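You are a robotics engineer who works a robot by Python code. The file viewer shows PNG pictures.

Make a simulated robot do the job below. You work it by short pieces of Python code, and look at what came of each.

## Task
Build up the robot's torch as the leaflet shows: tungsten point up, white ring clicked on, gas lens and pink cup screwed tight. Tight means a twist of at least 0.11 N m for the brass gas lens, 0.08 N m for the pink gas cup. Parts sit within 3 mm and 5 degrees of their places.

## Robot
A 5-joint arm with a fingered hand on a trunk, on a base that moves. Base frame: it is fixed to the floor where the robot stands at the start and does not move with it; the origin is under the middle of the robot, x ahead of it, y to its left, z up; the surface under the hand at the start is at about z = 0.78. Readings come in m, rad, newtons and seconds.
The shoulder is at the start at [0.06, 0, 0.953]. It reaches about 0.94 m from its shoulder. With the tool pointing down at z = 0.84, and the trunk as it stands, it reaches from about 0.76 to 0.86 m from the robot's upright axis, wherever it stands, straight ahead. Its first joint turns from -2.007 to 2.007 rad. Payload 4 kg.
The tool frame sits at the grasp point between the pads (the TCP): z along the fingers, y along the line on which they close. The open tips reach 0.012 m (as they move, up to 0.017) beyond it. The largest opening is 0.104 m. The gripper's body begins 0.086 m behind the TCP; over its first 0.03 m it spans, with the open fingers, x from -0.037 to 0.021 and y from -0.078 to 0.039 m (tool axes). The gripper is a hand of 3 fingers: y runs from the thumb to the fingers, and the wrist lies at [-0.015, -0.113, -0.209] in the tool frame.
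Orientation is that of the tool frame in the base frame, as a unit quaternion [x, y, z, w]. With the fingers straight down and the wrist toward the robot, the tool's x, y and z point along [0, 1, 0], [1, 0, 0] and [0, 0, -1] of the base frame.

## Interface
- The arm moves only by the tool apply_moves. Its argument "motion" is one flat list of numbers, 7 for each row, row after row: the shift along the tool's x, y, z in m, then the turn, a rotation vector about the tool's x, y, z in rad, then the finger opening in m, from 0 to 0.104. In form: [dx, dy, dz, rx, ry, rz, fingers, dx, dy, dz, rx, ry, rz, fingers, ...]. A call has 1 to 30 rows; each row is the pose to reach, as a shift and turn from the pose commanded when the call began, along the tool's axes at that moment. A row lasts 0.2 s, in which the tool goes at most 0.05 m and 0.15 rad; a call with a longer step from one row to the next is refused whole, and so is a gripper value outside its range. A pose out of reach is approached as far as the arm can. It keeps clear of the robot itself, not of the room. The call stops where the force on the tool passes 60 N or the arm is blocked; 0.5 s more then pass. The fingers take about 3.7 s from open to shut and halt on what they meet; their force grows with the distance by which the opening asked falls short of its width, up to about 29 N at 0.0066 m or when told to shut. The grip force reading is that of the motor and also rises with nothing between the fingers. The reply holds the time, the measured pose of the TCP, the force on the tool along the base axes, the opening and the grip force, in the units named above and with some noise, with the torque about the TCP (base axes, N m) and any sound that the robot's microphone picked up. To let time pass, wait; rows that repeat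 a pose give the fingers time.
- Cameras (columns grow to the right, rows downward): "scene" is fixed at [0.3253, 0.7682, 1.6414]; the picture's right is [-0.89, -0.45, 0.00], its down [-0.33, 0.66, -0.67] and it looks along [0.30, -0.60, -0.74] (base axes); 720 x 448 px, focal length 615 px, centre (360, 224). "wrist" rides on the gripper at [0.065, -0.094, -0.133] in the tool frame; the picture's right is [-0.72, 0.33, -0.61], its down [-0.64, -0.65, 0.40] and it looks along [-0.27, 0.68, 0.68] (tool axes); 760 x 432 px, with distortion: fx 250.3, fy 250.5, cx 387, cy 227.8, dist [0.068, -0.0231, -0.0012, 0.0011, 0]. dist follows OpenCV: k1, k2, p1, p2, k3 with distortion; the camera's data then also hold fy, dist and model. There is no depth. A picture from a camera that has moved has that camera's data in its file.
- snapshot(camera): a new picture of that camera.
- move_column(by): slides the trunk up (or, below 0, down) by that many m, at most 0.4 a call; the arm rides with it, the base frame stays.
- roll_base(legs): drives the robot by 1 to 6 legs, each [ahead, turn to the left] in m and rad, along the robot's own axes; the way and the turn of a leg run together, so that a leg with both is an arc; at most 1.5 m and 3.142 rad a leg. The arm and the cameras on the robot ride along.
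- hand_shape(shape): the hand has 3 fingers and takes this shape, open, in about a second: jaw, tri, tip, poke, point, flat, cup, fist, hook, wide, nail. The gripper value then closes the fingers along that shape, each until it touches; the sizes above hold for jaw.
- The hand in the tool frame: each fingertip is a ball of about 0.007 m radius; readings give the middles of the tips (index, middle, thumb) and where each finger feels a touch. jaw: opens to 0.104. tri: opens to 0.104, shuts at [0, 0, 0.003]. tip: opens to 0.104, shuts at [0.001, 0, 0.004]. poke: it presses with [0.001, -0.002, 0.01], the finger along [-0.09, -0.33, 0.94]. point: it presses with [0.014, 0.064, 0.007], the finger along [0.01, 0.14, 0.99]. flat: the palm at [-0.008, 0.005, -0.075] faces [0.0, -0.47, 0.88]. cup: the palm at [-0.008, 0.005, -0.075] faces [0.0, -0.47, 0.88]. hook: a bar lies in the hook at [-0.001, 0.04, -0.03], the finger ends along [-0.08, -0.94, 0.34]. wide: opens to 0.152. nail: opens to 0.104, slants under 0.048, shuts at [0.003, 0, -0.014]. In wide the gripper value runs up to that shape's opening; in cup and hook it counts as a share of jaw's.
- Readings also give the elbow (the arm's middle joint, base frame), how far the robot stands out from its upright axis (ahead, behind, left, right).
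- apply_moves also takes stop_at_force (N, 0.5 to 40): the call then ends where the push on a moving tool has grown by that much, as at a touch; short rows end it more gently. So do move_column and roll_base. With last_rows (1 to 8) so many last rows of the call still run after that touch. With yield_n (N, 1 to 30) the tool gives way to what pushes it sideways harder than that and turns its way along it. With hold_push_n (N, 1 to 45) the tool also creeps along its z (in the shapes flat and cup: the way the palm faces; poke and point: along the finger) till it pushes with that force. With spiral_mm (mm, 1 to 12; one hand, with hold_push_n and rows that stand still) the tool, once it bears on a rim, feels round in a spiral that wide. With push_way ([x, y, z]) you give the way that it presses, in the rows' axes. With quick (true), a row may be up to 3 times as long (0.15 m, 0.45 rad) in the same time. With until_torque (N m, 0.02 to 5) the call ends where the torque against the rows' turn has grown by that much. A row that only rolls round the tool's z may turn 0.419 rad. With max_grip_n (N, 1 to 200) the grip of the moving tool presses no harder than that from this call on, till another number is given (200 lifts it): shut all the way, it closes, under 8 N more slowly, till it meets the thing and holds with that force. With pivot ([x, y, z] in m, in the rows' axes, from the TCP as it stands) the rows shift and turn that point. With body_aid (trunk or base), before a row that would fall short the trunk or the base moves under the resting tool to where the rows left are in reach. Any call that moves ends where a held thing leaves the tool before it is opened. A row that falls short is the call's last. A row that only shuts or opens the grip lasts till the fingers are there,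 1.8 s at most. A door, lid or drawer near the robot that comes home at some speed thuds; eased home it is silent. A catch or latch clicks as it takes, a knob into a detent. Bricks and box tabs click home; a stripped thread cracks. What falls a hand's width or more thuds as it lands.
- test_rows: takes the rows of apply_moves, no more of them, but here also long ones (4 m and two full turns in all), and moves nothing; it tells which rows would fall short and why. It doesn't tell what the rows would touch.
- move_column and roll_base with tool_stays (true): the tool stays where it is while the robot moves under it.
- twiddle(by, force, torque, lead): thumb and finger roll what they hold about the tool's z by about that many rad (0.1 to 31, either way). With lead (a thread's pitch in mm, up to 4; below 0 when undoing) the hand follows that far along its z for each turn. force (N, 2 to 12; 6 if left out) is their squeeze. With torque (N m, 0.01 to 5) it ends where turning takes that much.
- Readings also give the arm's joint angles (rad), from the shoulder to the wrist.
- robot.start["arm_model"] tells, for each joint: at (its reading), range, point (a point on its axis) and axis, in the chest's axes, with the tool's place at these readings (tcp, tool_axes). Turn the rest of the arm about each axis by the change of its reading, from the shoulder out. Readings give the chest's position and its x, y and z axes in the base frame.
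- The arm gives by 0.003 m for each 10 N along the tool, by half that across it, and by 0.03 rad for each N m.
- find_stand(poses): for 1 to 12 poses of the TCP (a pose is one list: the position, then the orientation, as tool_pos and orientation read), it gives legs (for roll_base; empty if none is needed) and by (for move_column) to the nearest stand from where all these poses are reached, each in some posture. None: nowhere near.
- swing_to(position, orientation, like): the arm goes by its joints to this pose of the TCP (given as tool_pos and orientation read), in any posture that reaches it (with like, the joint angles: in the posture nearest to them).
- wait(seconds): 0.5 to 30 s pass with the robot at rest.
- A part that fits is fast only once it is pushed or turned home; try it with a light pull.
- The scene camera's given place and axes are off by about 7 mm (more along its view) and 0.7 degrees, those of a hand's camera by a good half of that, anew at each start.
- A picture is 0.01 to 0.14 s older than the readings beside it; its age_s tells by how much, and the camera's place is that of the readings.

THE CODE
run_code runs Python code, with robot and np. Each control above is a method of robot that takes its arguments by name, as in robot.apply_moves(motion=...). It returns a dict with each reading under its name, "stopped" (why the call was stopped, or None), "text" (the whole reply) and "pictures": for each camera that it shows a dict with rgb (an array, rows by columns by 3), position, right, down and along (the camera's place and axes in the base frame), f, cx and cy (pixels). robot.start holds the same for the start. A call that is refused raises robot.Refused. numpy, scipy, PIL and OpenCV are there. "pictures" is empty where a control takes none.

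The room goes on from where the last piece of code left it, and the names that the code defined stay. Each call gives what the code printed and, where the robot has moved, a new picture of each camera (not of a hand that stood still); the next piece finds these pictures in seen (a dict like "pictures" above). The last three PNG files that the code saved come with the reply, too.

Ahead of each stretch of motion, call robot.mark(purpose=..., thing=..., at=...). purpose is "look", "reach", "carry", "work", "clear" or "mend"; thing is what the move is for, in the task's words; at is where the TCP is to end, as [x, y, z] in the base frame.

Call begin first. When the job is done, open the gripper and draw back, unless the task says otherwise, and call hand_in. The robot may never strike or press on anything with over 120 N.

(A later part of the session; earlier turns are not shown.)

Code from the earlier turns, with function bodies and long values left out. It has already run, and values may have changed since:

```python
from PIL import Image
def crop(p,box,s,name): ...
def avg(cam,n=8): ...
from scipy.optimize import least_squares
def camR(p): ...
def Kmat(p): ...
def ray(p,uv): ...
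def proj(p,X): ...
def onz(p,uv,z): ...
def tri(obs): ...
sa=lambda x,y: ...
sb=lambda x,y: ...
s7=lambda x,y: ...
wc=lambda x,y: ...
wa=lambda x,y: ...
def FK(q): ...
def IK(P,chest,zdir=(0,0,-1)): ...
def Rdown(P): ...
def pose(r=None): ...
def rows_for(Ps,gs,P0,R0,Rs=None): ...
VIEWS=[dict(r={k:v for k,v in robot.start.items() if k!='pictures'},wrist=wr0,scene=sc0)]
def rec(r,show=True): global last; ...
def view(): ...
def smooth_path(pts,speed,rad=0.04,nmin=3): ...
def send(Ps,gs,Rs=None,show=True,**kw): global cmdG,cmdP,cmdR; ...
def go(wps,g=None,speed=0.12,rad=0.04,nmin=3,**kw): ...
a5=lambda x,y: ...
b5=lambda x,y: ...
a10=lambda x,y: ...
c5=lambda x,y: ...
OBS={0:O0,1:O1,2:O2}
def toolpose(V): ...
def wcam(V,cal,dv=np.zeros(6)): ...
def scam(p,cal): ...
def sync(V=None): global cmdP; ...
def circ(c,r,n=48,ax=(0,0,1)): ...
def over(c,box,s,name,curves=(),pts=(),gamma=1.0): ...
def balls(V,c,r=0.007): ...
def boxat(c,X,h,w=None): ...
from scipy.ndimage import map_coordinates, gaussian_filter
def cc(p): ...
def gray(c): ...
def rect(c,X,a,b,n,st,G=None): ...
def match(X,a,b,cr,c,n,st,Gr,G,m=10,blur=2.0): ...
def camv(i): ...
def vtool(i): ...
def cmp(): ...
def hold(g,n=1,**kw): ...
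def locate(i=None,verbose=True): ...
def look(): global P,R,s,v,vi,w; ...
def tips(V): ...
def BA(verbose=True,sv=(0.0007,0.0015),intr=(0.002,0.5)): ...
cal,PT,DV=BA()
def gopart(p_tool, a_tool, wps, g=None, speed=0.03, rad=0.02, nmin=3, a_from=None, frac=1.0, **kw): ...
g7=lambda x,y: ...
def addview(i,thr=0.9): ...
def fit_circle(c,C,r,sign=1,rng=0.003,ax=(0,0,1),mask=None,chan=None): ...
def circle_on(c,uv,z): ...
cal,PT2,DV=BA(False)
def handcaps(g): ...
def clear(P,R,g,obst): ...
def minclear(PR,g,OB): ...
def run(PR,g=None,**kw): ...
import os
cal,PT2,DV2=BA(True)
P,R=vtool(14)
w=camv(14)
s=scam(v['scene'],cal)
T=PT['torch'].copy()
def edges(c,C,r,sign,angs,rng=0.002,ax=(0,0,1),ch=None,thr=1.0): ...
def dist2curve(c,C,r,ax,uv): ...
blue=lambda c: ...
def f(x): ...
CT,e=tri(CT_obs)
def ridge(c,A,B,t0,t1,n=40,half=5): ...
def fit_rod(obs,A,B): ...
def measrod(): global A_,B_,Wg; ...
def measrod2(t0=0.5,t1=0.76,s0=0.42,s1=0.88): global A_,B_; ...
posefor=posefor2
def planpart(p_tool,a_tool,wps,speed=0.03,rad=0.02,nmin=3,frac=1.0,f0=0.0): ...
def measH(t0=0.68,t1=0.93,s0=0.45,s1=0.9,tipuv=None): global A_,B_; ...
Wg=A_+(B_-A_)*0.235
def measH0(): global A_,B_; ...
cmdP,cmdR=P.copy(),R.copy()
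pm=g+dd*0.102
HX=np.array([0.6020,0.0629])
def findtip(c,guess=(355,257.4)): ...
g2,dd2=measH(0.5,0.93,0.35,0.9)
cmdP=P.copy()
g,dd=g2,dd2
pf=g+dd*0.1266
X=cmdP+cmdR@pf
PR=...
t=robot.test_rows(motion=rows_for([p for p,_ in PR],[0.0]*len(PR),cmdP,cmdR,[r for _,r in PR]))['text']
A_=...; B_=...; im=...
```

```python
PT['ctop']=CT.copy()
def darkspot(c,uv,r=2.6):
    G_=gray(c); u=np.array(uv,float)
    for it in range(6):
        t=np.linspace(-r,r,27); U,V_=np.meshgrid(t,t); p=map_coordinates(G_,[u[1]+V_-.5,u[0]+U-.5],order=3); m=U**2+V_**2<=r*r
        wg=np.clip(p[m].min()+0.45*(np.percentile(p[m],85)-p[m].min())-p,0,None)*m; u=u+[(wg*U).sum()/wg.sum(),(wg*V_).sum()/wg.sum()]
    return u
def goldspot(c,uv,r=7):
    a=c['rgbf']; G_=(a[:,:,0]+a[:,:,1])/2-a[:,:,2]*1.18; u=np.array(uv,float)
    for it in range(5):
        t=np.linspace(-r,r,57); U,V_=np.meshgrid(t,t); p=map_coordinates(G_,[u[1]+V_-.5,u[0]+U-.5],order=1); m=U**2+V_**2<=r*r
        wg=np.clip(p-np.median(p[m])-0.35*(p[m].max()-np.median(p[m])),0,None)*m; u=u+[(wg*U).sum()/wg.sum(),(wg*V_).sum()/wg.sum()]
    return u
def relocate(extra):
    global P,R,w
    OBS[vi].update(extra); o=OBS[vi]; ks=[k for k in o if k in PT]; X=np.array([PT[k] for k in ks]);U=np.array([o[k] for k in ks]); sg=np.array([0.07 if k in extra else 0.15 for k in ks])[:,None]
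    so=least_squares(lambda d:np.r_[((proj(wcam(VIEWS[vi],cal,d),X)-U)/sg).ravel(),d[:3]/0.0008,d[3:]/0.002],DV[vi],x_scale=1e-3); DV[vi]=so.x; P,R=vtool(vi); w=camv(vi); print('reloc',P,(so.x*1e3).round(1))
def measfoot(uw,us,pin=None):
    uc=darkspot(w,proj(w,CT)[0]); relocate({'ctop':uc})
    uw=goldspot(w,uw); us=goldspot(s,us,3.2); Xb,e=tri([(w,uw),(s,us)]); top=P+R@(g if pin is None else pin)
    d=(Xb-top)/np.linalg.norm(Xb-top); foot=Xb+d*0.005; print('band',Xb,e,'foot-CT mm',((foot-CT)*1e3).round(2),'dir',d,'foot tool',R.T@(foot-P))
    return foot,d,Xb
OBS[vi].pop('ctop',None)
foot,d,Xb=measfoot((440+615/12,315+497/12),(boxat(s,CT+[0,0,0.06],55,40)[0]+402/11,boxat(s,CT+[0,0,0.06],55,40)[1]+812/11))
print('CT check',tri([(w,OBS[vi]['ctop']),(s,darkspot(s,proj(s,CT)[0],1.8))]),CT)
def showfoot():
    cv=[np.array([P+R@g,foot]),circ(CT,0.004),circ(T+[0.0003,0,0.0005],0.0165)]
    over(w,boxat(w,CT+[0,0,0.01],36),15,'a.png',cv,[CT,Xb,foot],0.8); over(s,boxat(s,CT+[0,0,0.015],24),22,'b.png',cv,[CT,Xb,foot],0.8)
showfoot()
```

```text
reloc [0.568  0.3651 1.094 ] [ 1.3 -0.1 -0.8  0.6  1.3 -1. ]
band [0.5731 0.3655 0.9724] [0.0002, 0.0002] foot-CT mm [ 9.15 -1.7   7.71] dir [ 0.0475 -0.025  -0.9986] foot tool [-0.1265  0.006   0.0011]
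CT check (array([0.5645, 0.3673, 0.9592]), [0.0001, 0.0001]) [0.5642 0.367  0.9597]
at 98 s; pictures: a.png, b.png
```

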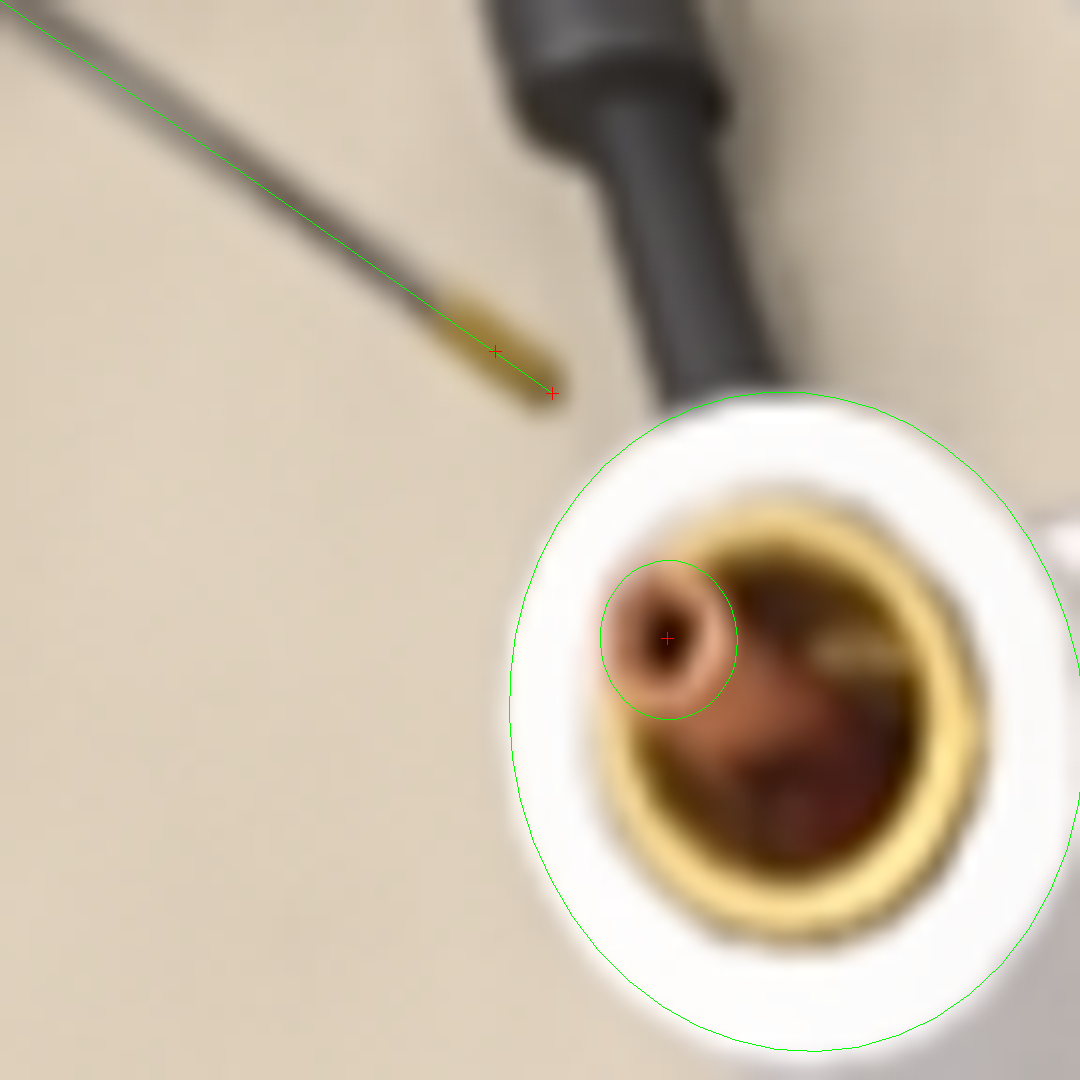

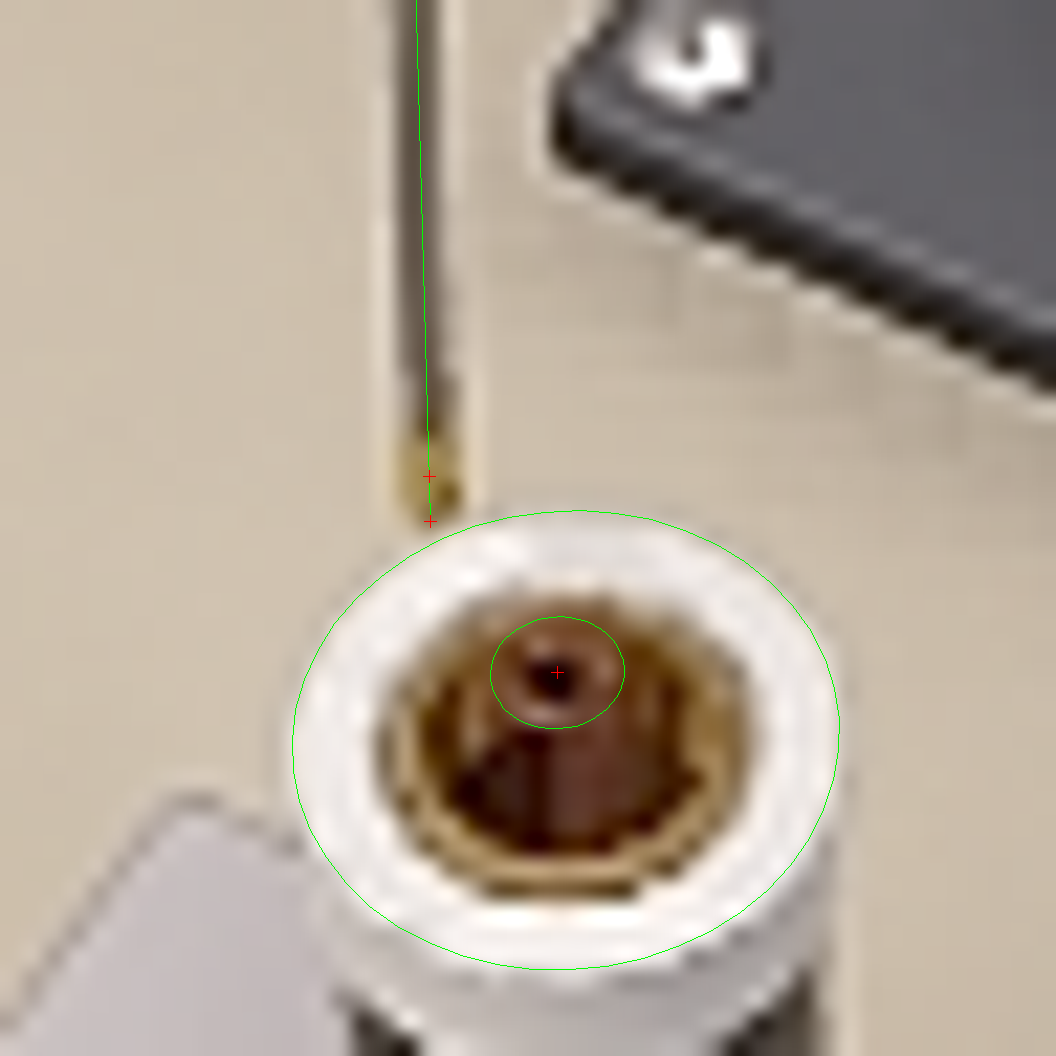

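```python
CT=np.array([0.5645,0.3673,0.9593]); PT['ctop']=CT.copy()
def measfoot(pf_):
    Xp=P+R@pf_+[0,0,0.004]
    uc=darkspot(w,proj(w,CT)[0]); relocate({'ctop':uc}); Xp=P+R@pf_+[0,0,0.004]
    uw=goldspot(w,proj(w,Xp)[0],5.5); us=goldspot(s,proj(s,Xp)[0],2.6); Xb,e=tri([(w,uw),(s,us)]); top=P+R@g
    d=(Xb-top)/np.linalg.norm(Xb-top); foot=Xb+d*0.004; print('band',Xb,e,'foot-CT mm',((foot-CT)*1e3).round(2),'dir',d,'foot tool',R.T@(foot-P))
    return foot,d,Xb
foot=Xb+d*0.004; pf=R.T@(foot-P); dd=R.T@d; cmdP,cmdR=P.copy(),R.copy(); print(pf)
run(planpart(pf,dd,[CT+[0,0,0.0035]],speed=0.007)); look()
uc=darkspot(w,proj(w,CT)[0]); relocate({'ctop':uc})
foot=P+R@pf; print('rigid guess mm',((foot-CT)*1e3).round(2))
A_=P+R@g; B_=foot.copy()
for it in range(2): A_,B_=fit_rod([(w,np.r_[ridge(w,A_,B_,0.62,0.9,30,half=4),proj(w,P+R@g).repeat(5,0)]),(s,ridge(s,A_,B_,0.2,0.86,half=4))],A_,B_)
print('line fit mm',((B_-CT)*1e3).round(2),(B_-A_)/0.125); foot=B_; Xb=foot+[0,0,0.004]
showfoot()
```

```text
[-0.1255  0.0059  0.0011]
time_s: 100.5
tool_pos: [0.5657, 0.3635, 1.0879]
orientation: [0.589, 0.382, 0.572, -0.424]
wrist_force: [0.2, 0.4, -1.0]
ft_torque: [-0.01, 0.02, -0.01]
finger_gap: 0.0007
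grip_force: 6.0
shape: tri
fingertips: [[0.0098, 0.0056, 0.004], [-0.0077, 0.0072, 0.0031], [-0.0003, -0.0077, 0.0025]]
touch: [[0.0089, -0.0001, 0.0047], [-0.0086, 0.001, 0.0027], [0.0, -0.0021, 0.0032]]
joint angles: [-0.567, 0.166, 0.0, 2.117, 0.0, -0.684, 1.628]
joints allow a turn about the tool's z of: [0.175, -0.349]
chest position: [0.0004, 0.0011, 0.9537] 

cmd [0.5652 0.3639 1.0884] err mm [ 0.5386 -0.3509 -0.5272] rot err [ 0.0014 -0.0011  0.0008]
view 40
view 40 leaflet 12 []
[]
dv [ 0.5  0.2 -0.9  1.2  2.7  1.5] rms 0.13
tool [0.5663 0.3643 1.0882] z [0.353  0.9356 0.0101] vs cmd [ 1.1  0.4 -0.2]
reloc [0.566  0.3636 1.0877] [ 1.7  0.2 -1.2  0.8  0.5  0.5]
rigid guess mm [ 0.56 -0.7   2.72]
n [35, 29] rms 0.12
n [35, 28] rms 0.12
line fit mm [ 0.53 -1.26  2.72] [-0.0013 -0.0074 -1.0063]
at 100 s; pictures: scene, wrist, a.png, b.png
```

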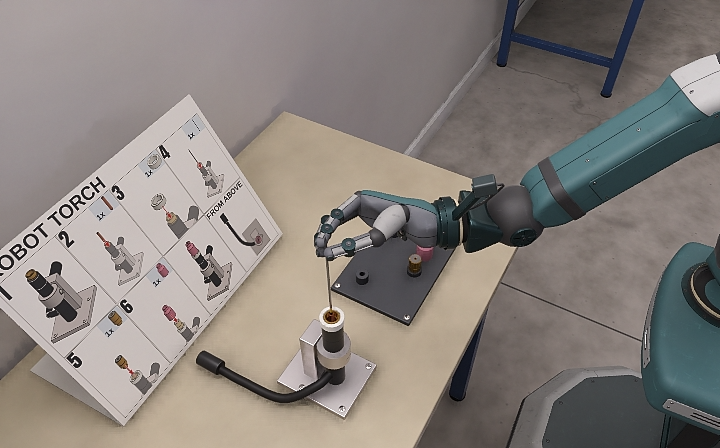

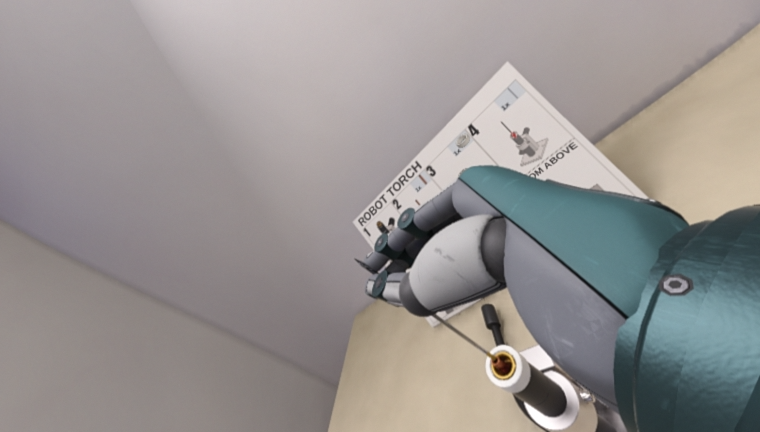

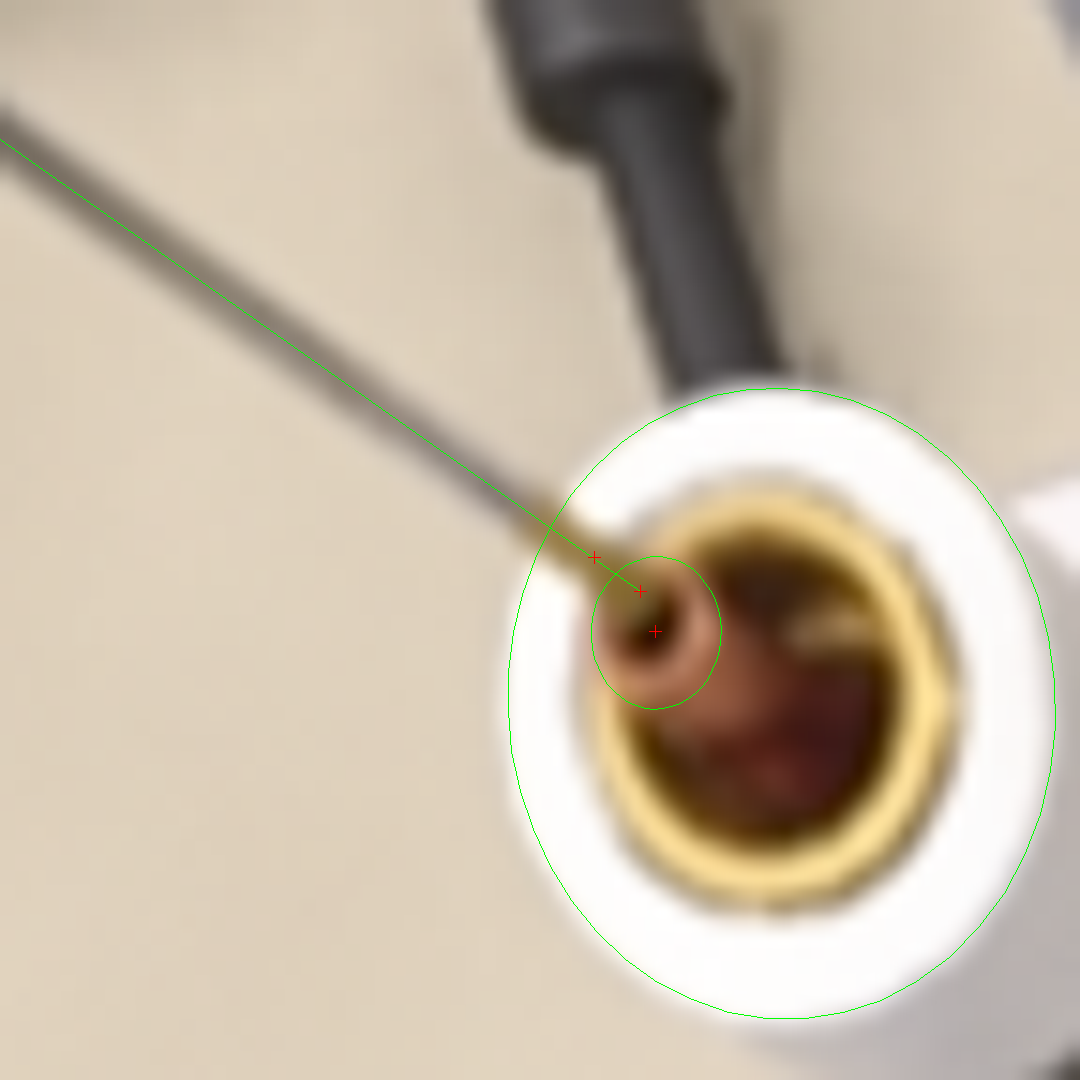

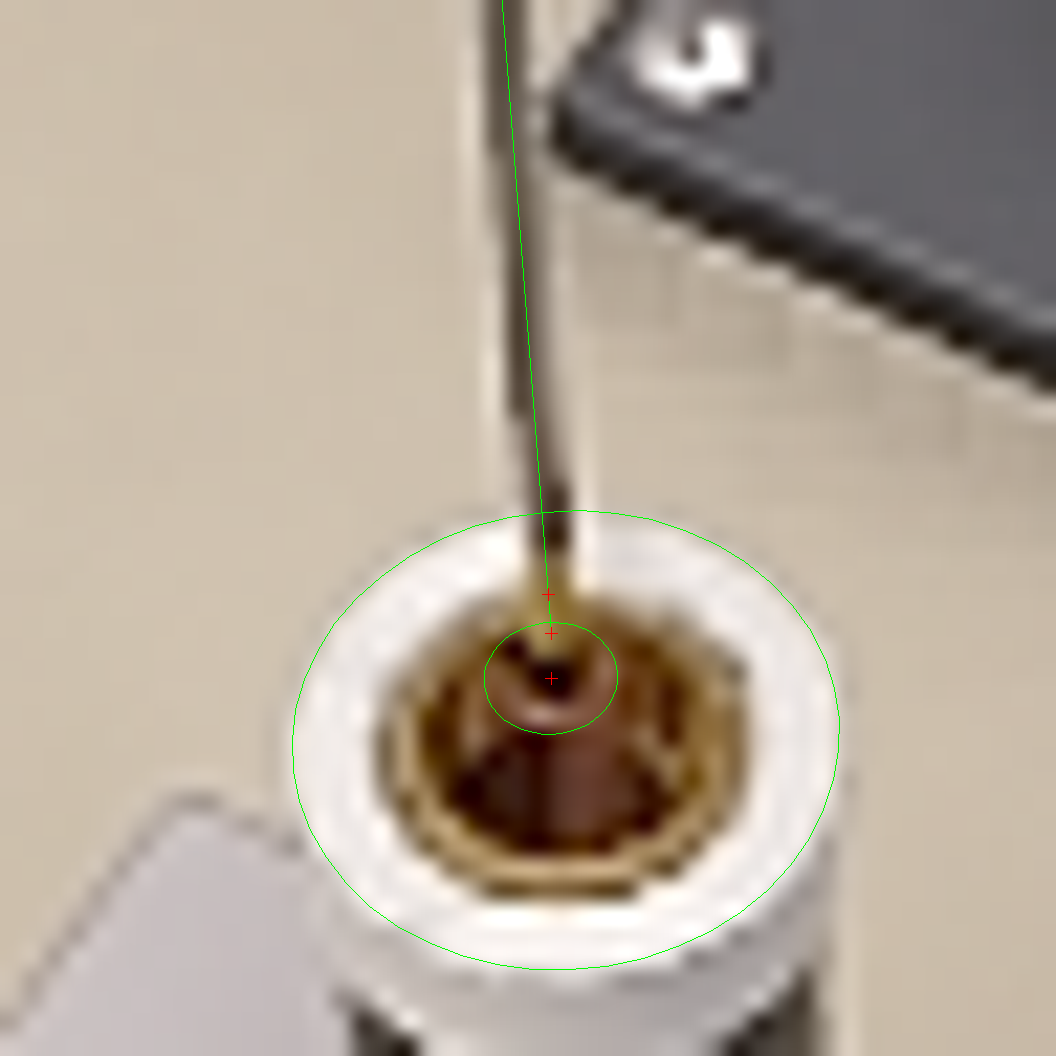

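```python
foot=CT+np.array([0.00045,-0.00095,0.0027]); pf=R.T@(foot-P); dd=pf-g; cmdP=P.copy()
def shift(d,n=3,**kw):
    d=np.array(d,float); a=cmdR.T@np.array([0,0,-1.]); X=cmdP+cmdR@pf
    return run([posefor(pf,a,X+d*(i+1)/n) for i in range(n)],**kw)
shift([-0.00045,0.00095,-0.0013]); look()
def ringloc():
    # the white ring's outline fixes the picture's pose near the collet
    global P,R,w
    o=OBS[vi]; ks=[k for k in o if k in PT and k!='ctop']; X=np.array([PT[k] for k in ks]);U=np.array([o[k] for k in ks])
    uv=edges(w,RC,RR,1,[(100,250)],rng=0.0025,ch=blue(w))
    so=least_squares(lambda d:np.r_[((proj(wcam(VIEWS[vi],cal,d),X)-U)/0.15).ravel(),dist2curve(wcam(VIEWS[vi],cal,d),RC,RR,(0,0,1),uv)/0.15,d[:3]/0.0008,d[3:]/0.002],DV[vi],x_scale=1e-3,loss='soft_l1',f_scale=2); DV[vi]=so.x; P,R=vtool(vi); w=camv(vi); print('ringloc',len(uv),P,(so.x*1e3).round(1))
w39=camv(39); RC=T+[0.0003,0,0.0008]
uv=np.r_[edges(w39,RC,0.0165,1,[(115,250)],rng=0.0025,ch=blue(w39)),edges(w39,RC,0.0165,1,[(45,80)],rng=0.0025,ch=blue(w39))]
x,e=circle_on(w39,uv,RC[2]); RC[:2]=x[:2]; RR=x[2]; print(RC,RR,e, proj(w39,CT),OBS[39]['ctop'])
ringloc()
def rodfit(t0=0.62,t1=0.9,s0=0.2,s1=0.86):
    global A_,B_,foot,Xb
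    foot=P+R@pf; print('rigid guess mm',((foot-CT)*1e3).round(2)); A_=P+R@g; B_=foot.copy()
    for it in range(2): A_,B_=fit_rod([(w,np.r_[ridge(w,A_,B_,t0,t1,30,half=4),proj(w,P+R@g).repeat(5,0)]),(s,ridge(s,A_,B_,s0,s1,half=4))],A_,B_)
    print('line fit mm',((B_-CT)*1e3).round(2),(B_-A_)/0.125); foot=B_; Xb=foot+[0,0,0.004]
rodfit(); showfoot()
```

```text
time_s: 101.4
tool_pos: [0.5651, 0.364, 1.088]
orientation: [0.589, 0.382, 0.572, -0.424]
wrist_force: [-0.1, -0.4, -0.6]
ft_torque: [0.01, 0.0, -0.01]
finger_gap: 0.0007
grip_force: 5.9
shape: tri
fingertips: [[0.0098, 0.0056, 0.004], [-0.0077, 0.0072, 0.0031], [-0.0003, -0.0077, 0.0025]]
touch: [[0.0088, -0.0008, 0.0041], [-0.009, 0.0014, 0.0032], [0.0005, -0.0021, 0.0032]]
joint angles: [-0.571, 0.168, 0.0, 2.115, 0.0, -0.684, 1.628]
joints allow a turn about the tool's z of: [0.175, -0.349]
chest position: [0.0005, 0.0012, 0.9537] 

cmd [0.5655 0.3646 1.0864] err mm [-0.433  -0.5751  1.6423] rot err [ 0.0007 -0.0011  0.0008]
view 41
view 41 leaflet 12 []
[]
dv [ 0.6 -0.1 -0.8  1.4  2.5  0.8] rms 0.08
tool [0.5657 0.3648 1.0878] z [0.3498 0.9368 0.0102] vs cmd [0.2 0.2 1.5]
[0.564  0.3663 0.9516] 0.016456479868251037 6.227925500816925e-05 [[502.4715 375.6038]] [502.5169 375.5961]
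ringloc 27 [0.5651 0.3646 1.0873] [ 1.3  0.6 -1.2  2.3  1.  -0.3]
rigid guess mm [-0.44  0.04  2.3 ]
n [35, 30] rms 0.12
n [35, 31] rms 0.12
line fit mm [ 0.12 -0.05  2.3 ] [-0.0008 -0.0082 -1.0064]
at 101 s; pictures: scene, wrist, a.png, b.png
```

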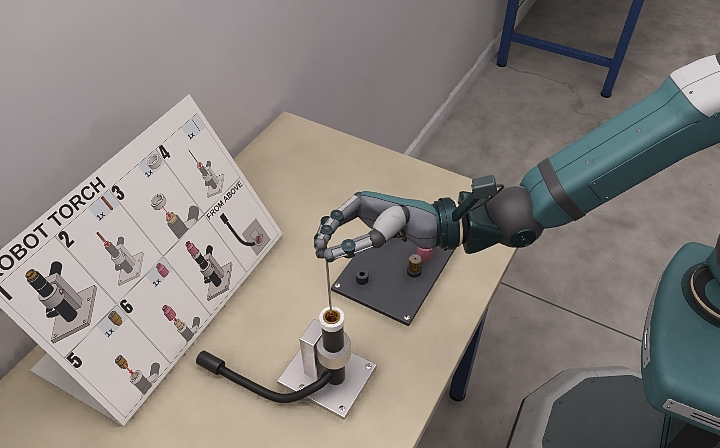

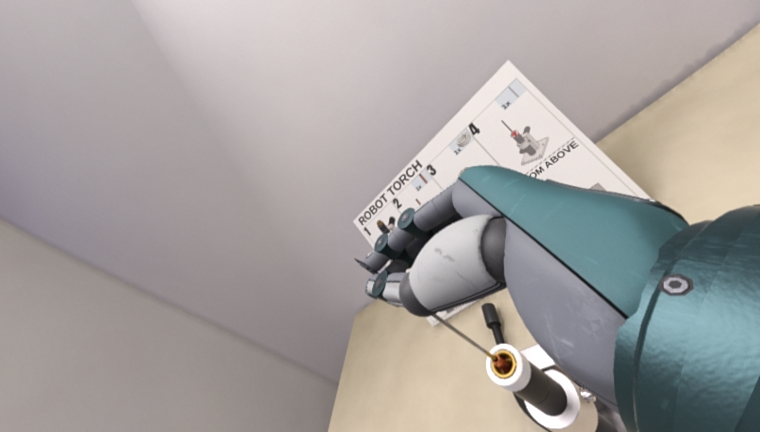

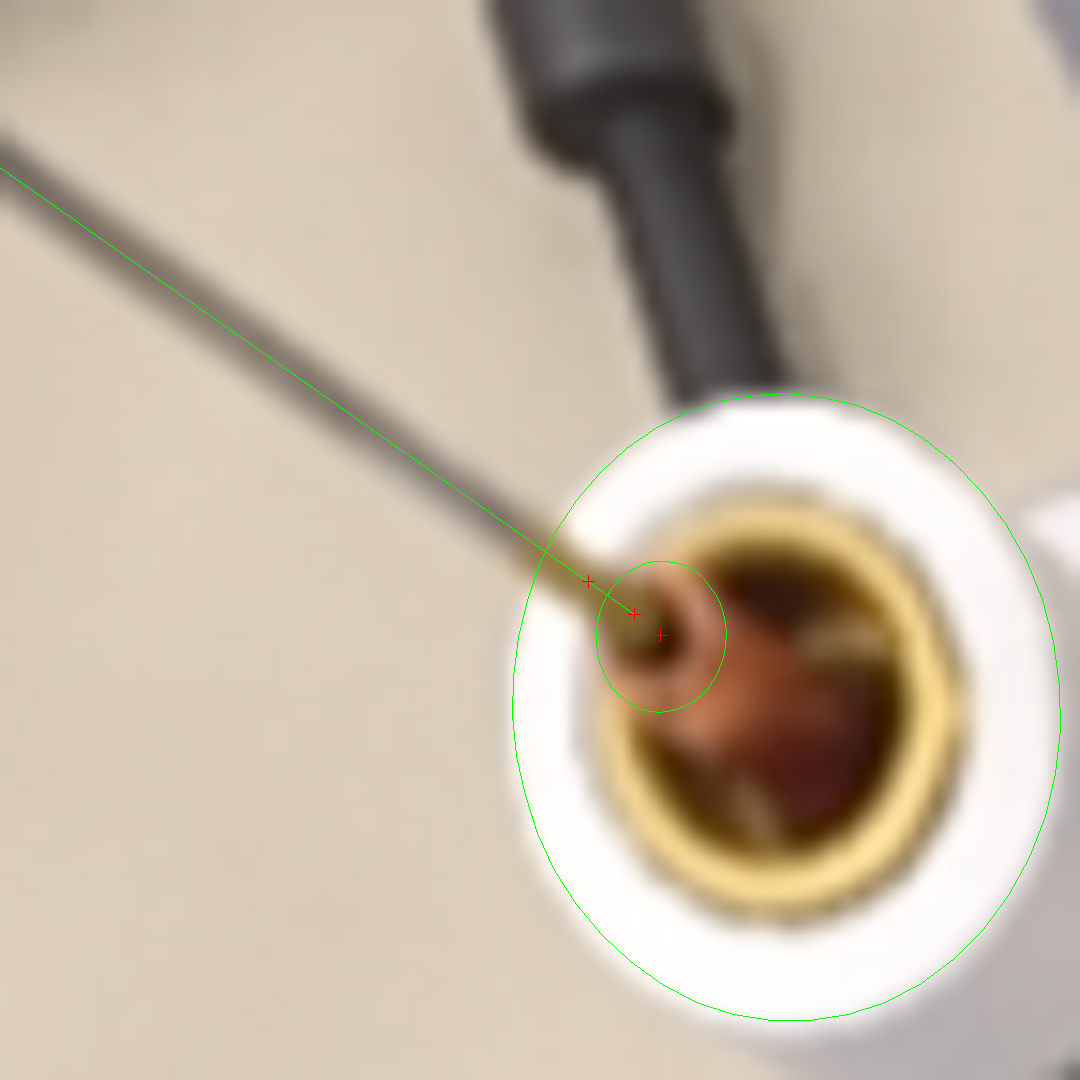

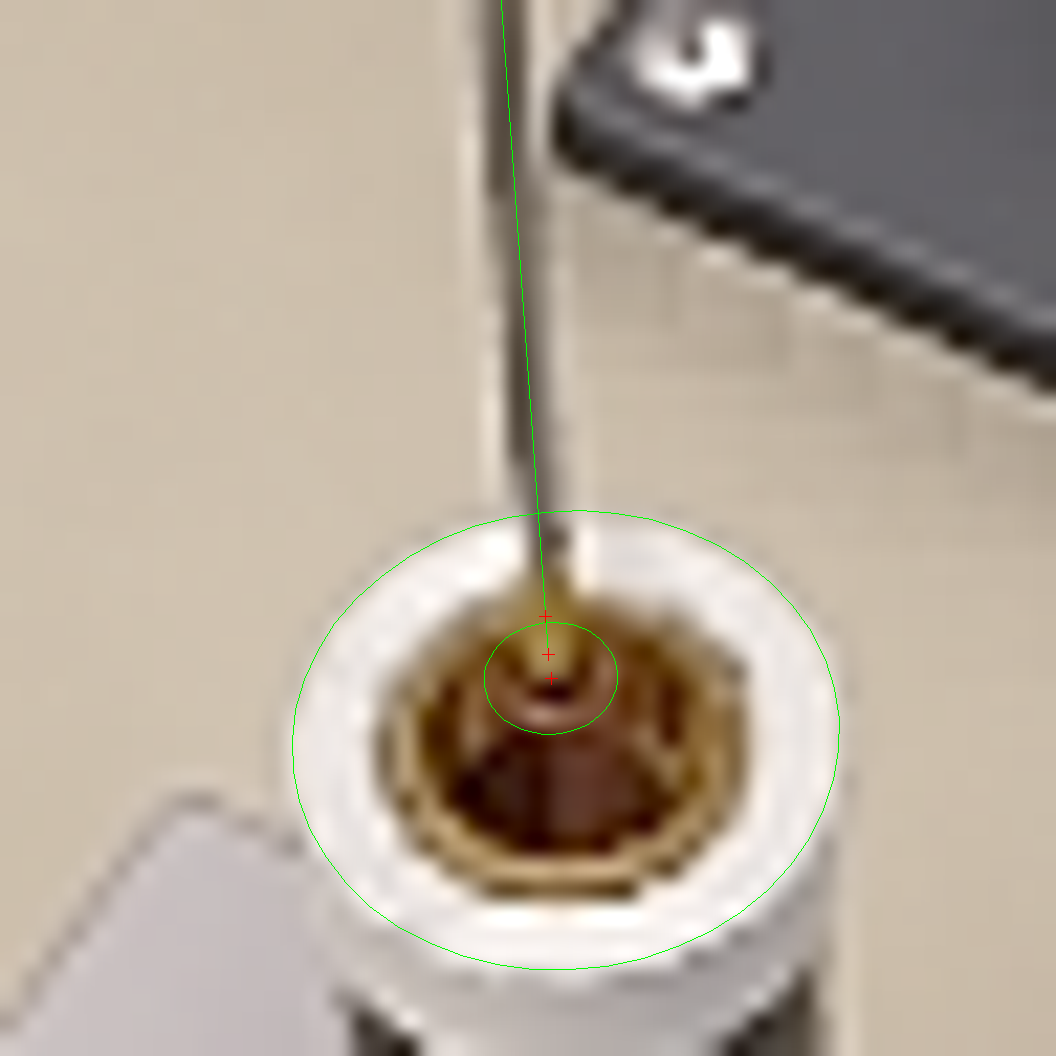

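```python
pf=R.T@(foot-P); cmdP=P.copy()
shift([0,-0.0001,-0.010],n=10,stop_at_force=1.5); look(); ringloc(); rodfit(0.62,0.84,0.2,0.8); showfoot()
```

```text
time_s: 103.8
tool_pos: [0.5652, 0.3638, 1.0771]
orientation: [0.589, 0.382, 0.572, -0.424]
wrist_force: [0.8, -0.4, -0.3]
ft_torque: [0.0, -0.01, 0.04]
finger_gap: 0.0007
grip_force: 5.7
shape: tri
fingertips: [[0.0098, 0.0056, 0.004], [-0.0077, 0.0072, 0.0031], [-0.0003, -0.0077, 0.0025]]
touch: [[0.0095, -0.0002, 0.0039], [-0.0096, 0.0009, 0.0025], [0.0001, -0.002, 0.0034]]
joint angles: [-0.569, 0.187, 0.0, 2.128, 0.0, -0.714, 1.628]
joints allow a turn about the tool's z of: [0.175, -0.349]
chest position: [0.0004, 0.0012, 0.9537] 

cmd [0.5651 0.3645 1.0773] err mm [ 0.084  -0.7367 -0.1554] rot err [ 0.0004 -0.0011  0.0008]
view 42
view 42 leaflet 13 []
[]
dv [ 0.8 -0.4  0.1  1.2  2.7 -0.5] rms 0.14
tool [0.5654 0.3647 1.077 ] z [0.3519 0.936  0.0082] vs cmd [ 0.3  0.2 -0.3]
ringloc 28 [0.5656 0.3643 1.0767] [ 1.4 -0.6  0.2  0.9  1.6 -0.8]
rigid guess mm [ 0.51 -0.64 -8.31]
n [35, 29] rms 0.12
n [35, 29] rms 0.13
line fit mm [ 0.37 -0.5  -8.31] [ 0.0011 -0.0063 -1.0064]
at 104 s; pictures: scene, wrist, a.png, b.png
```

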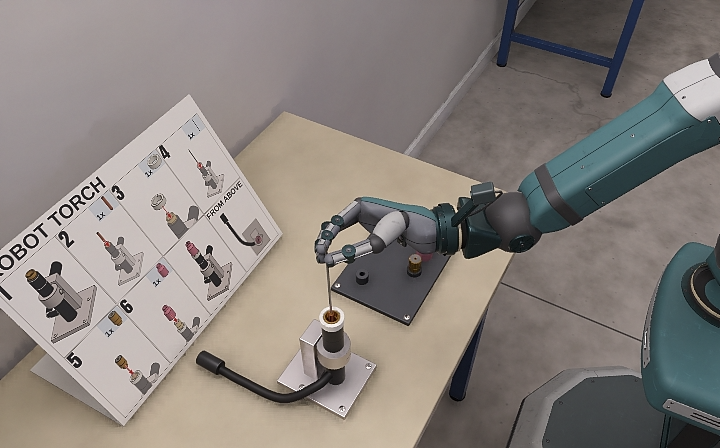

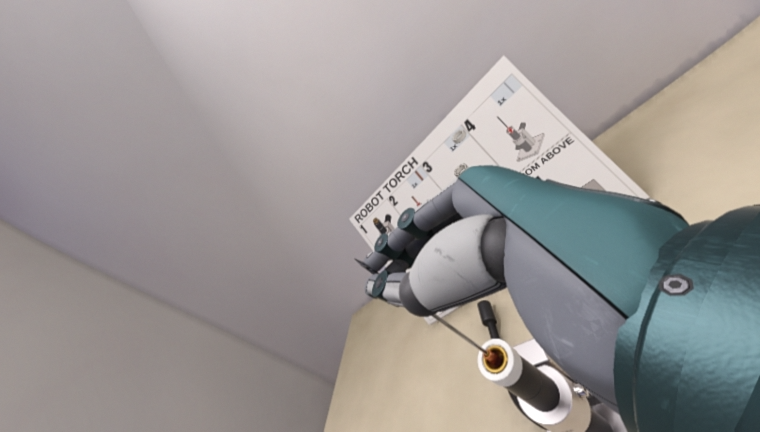

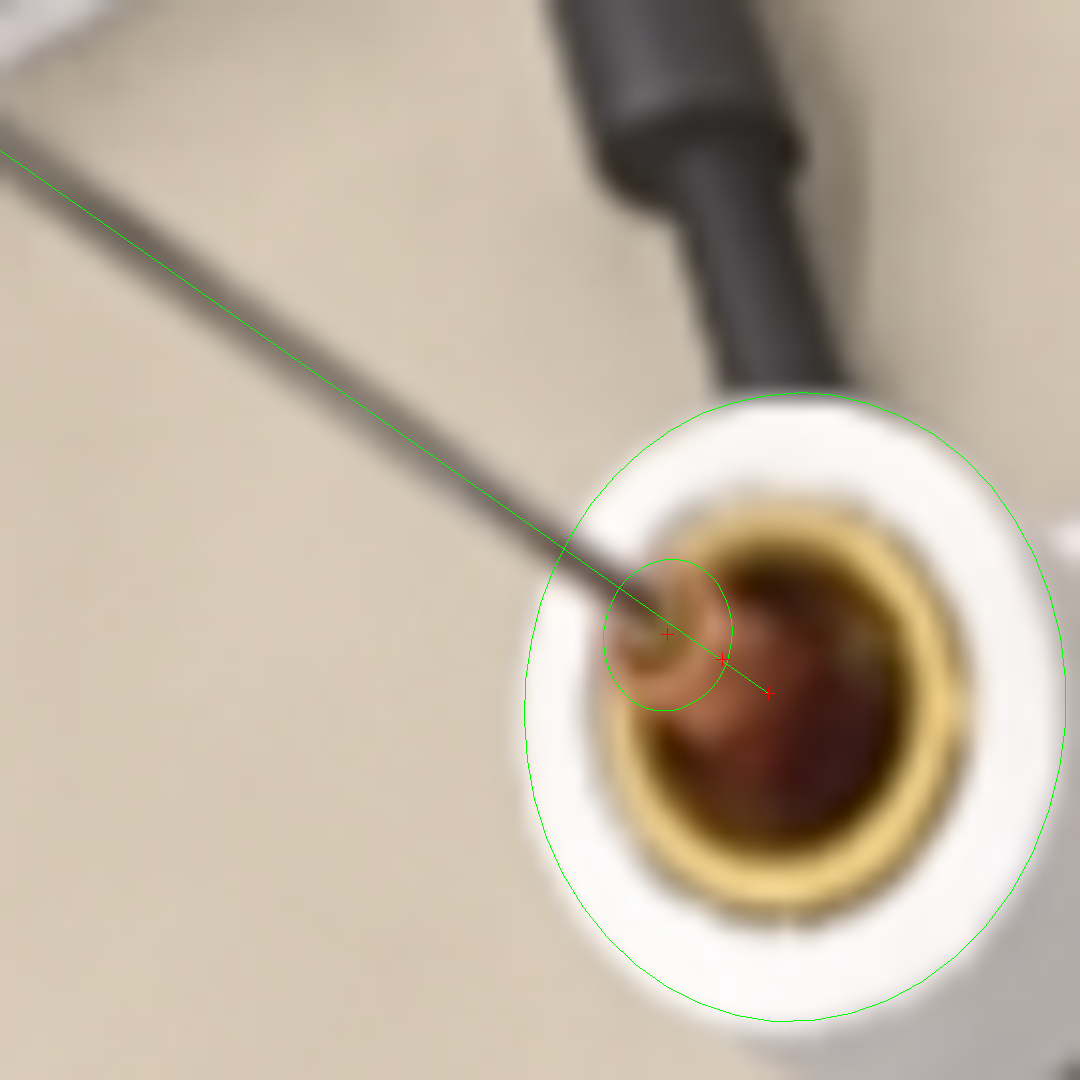

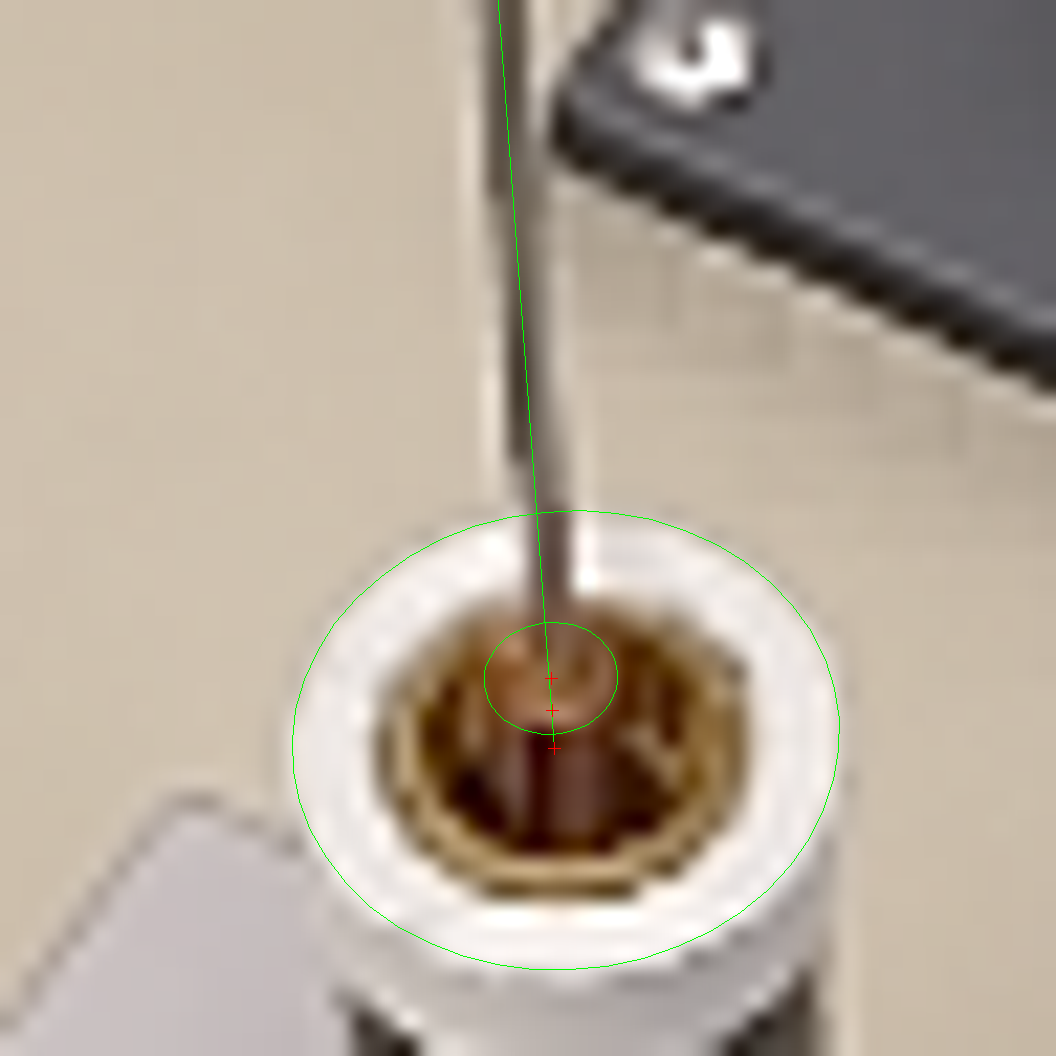

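```python
cmdP=P.copy(); TX=np.array([0.5643,0.3662]); pf=R.T@(foot-P); dd=pf-g
zf=0.981-0.1258
run(planpart(pf,dd,[(TX[0],TX[1],0.92),(TX[0],TX[1],zf)],speed=0.016,rad=0.01,frac=0.3),stop_at_force=2); look()
print('pinch',P+R@g,'tip z',(P+R@g)[2]+0.0234)
over(w,(345,235,465,355),10,'a.png',gamma=0.7); over(s,boxat(s,CT+[0,0,0.025],35),16,'b.png',gamma=0.7)
```

```text
time_s: 110.5
tool_pos: [0.5643, 0.3637, 0.9839]
orientation: [0.589, 0.379, 0.572, -0.426]
wrist_force: [0.0, -0.5, 0.8]
ft_torque: [0.04, -0.01, 0.03]
finger_gap: 0.0
grip_force: 6.7
shape: tri
fingertips: [[0.0084, 0.0062, 0.0041], [-0.0091, 0.0067, 0.0036], [-0.0011, -0.0076, 0.0027]]
touch: [[0.0079, 0.0008, 0.004], [-0.0092, 0.0021, 0.0026], [-0.0004, -0.0021, 0.0024]]
joint angles: [-0.569, 0.393, 0.0, 2.189, 0.0, -0.983, 1.637]
joints allow a turn about the tool's z of: [0.175, -0.175]
chest position: [0.0003, 0.0011, 0.9537]
stopped in row 30: the force on the tool changed by as much as was asked; the commanded pose now lies on the row's line, as far along as the tool got 

cmd [0.5643 0.3637 0.9839] err mm [0. 0. 0.] rot err [0. 0. 0.]
view 43
view 43 leaflet 29 []
[]
dv [ 1.5 -0.1  0.2 -0.1  3.  -0.3] rms 0.13
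tool [0.5638 0.3632 0.9829] z [0.3501 0.9366 0.0161] vs cmd [-0.5 -0.5 -1. ]
pinch [0.5631 0.3666 0.9831] tip z 1.0064963054231324
at 111 s; pictures: scene, wrist, a.png, b.png
```

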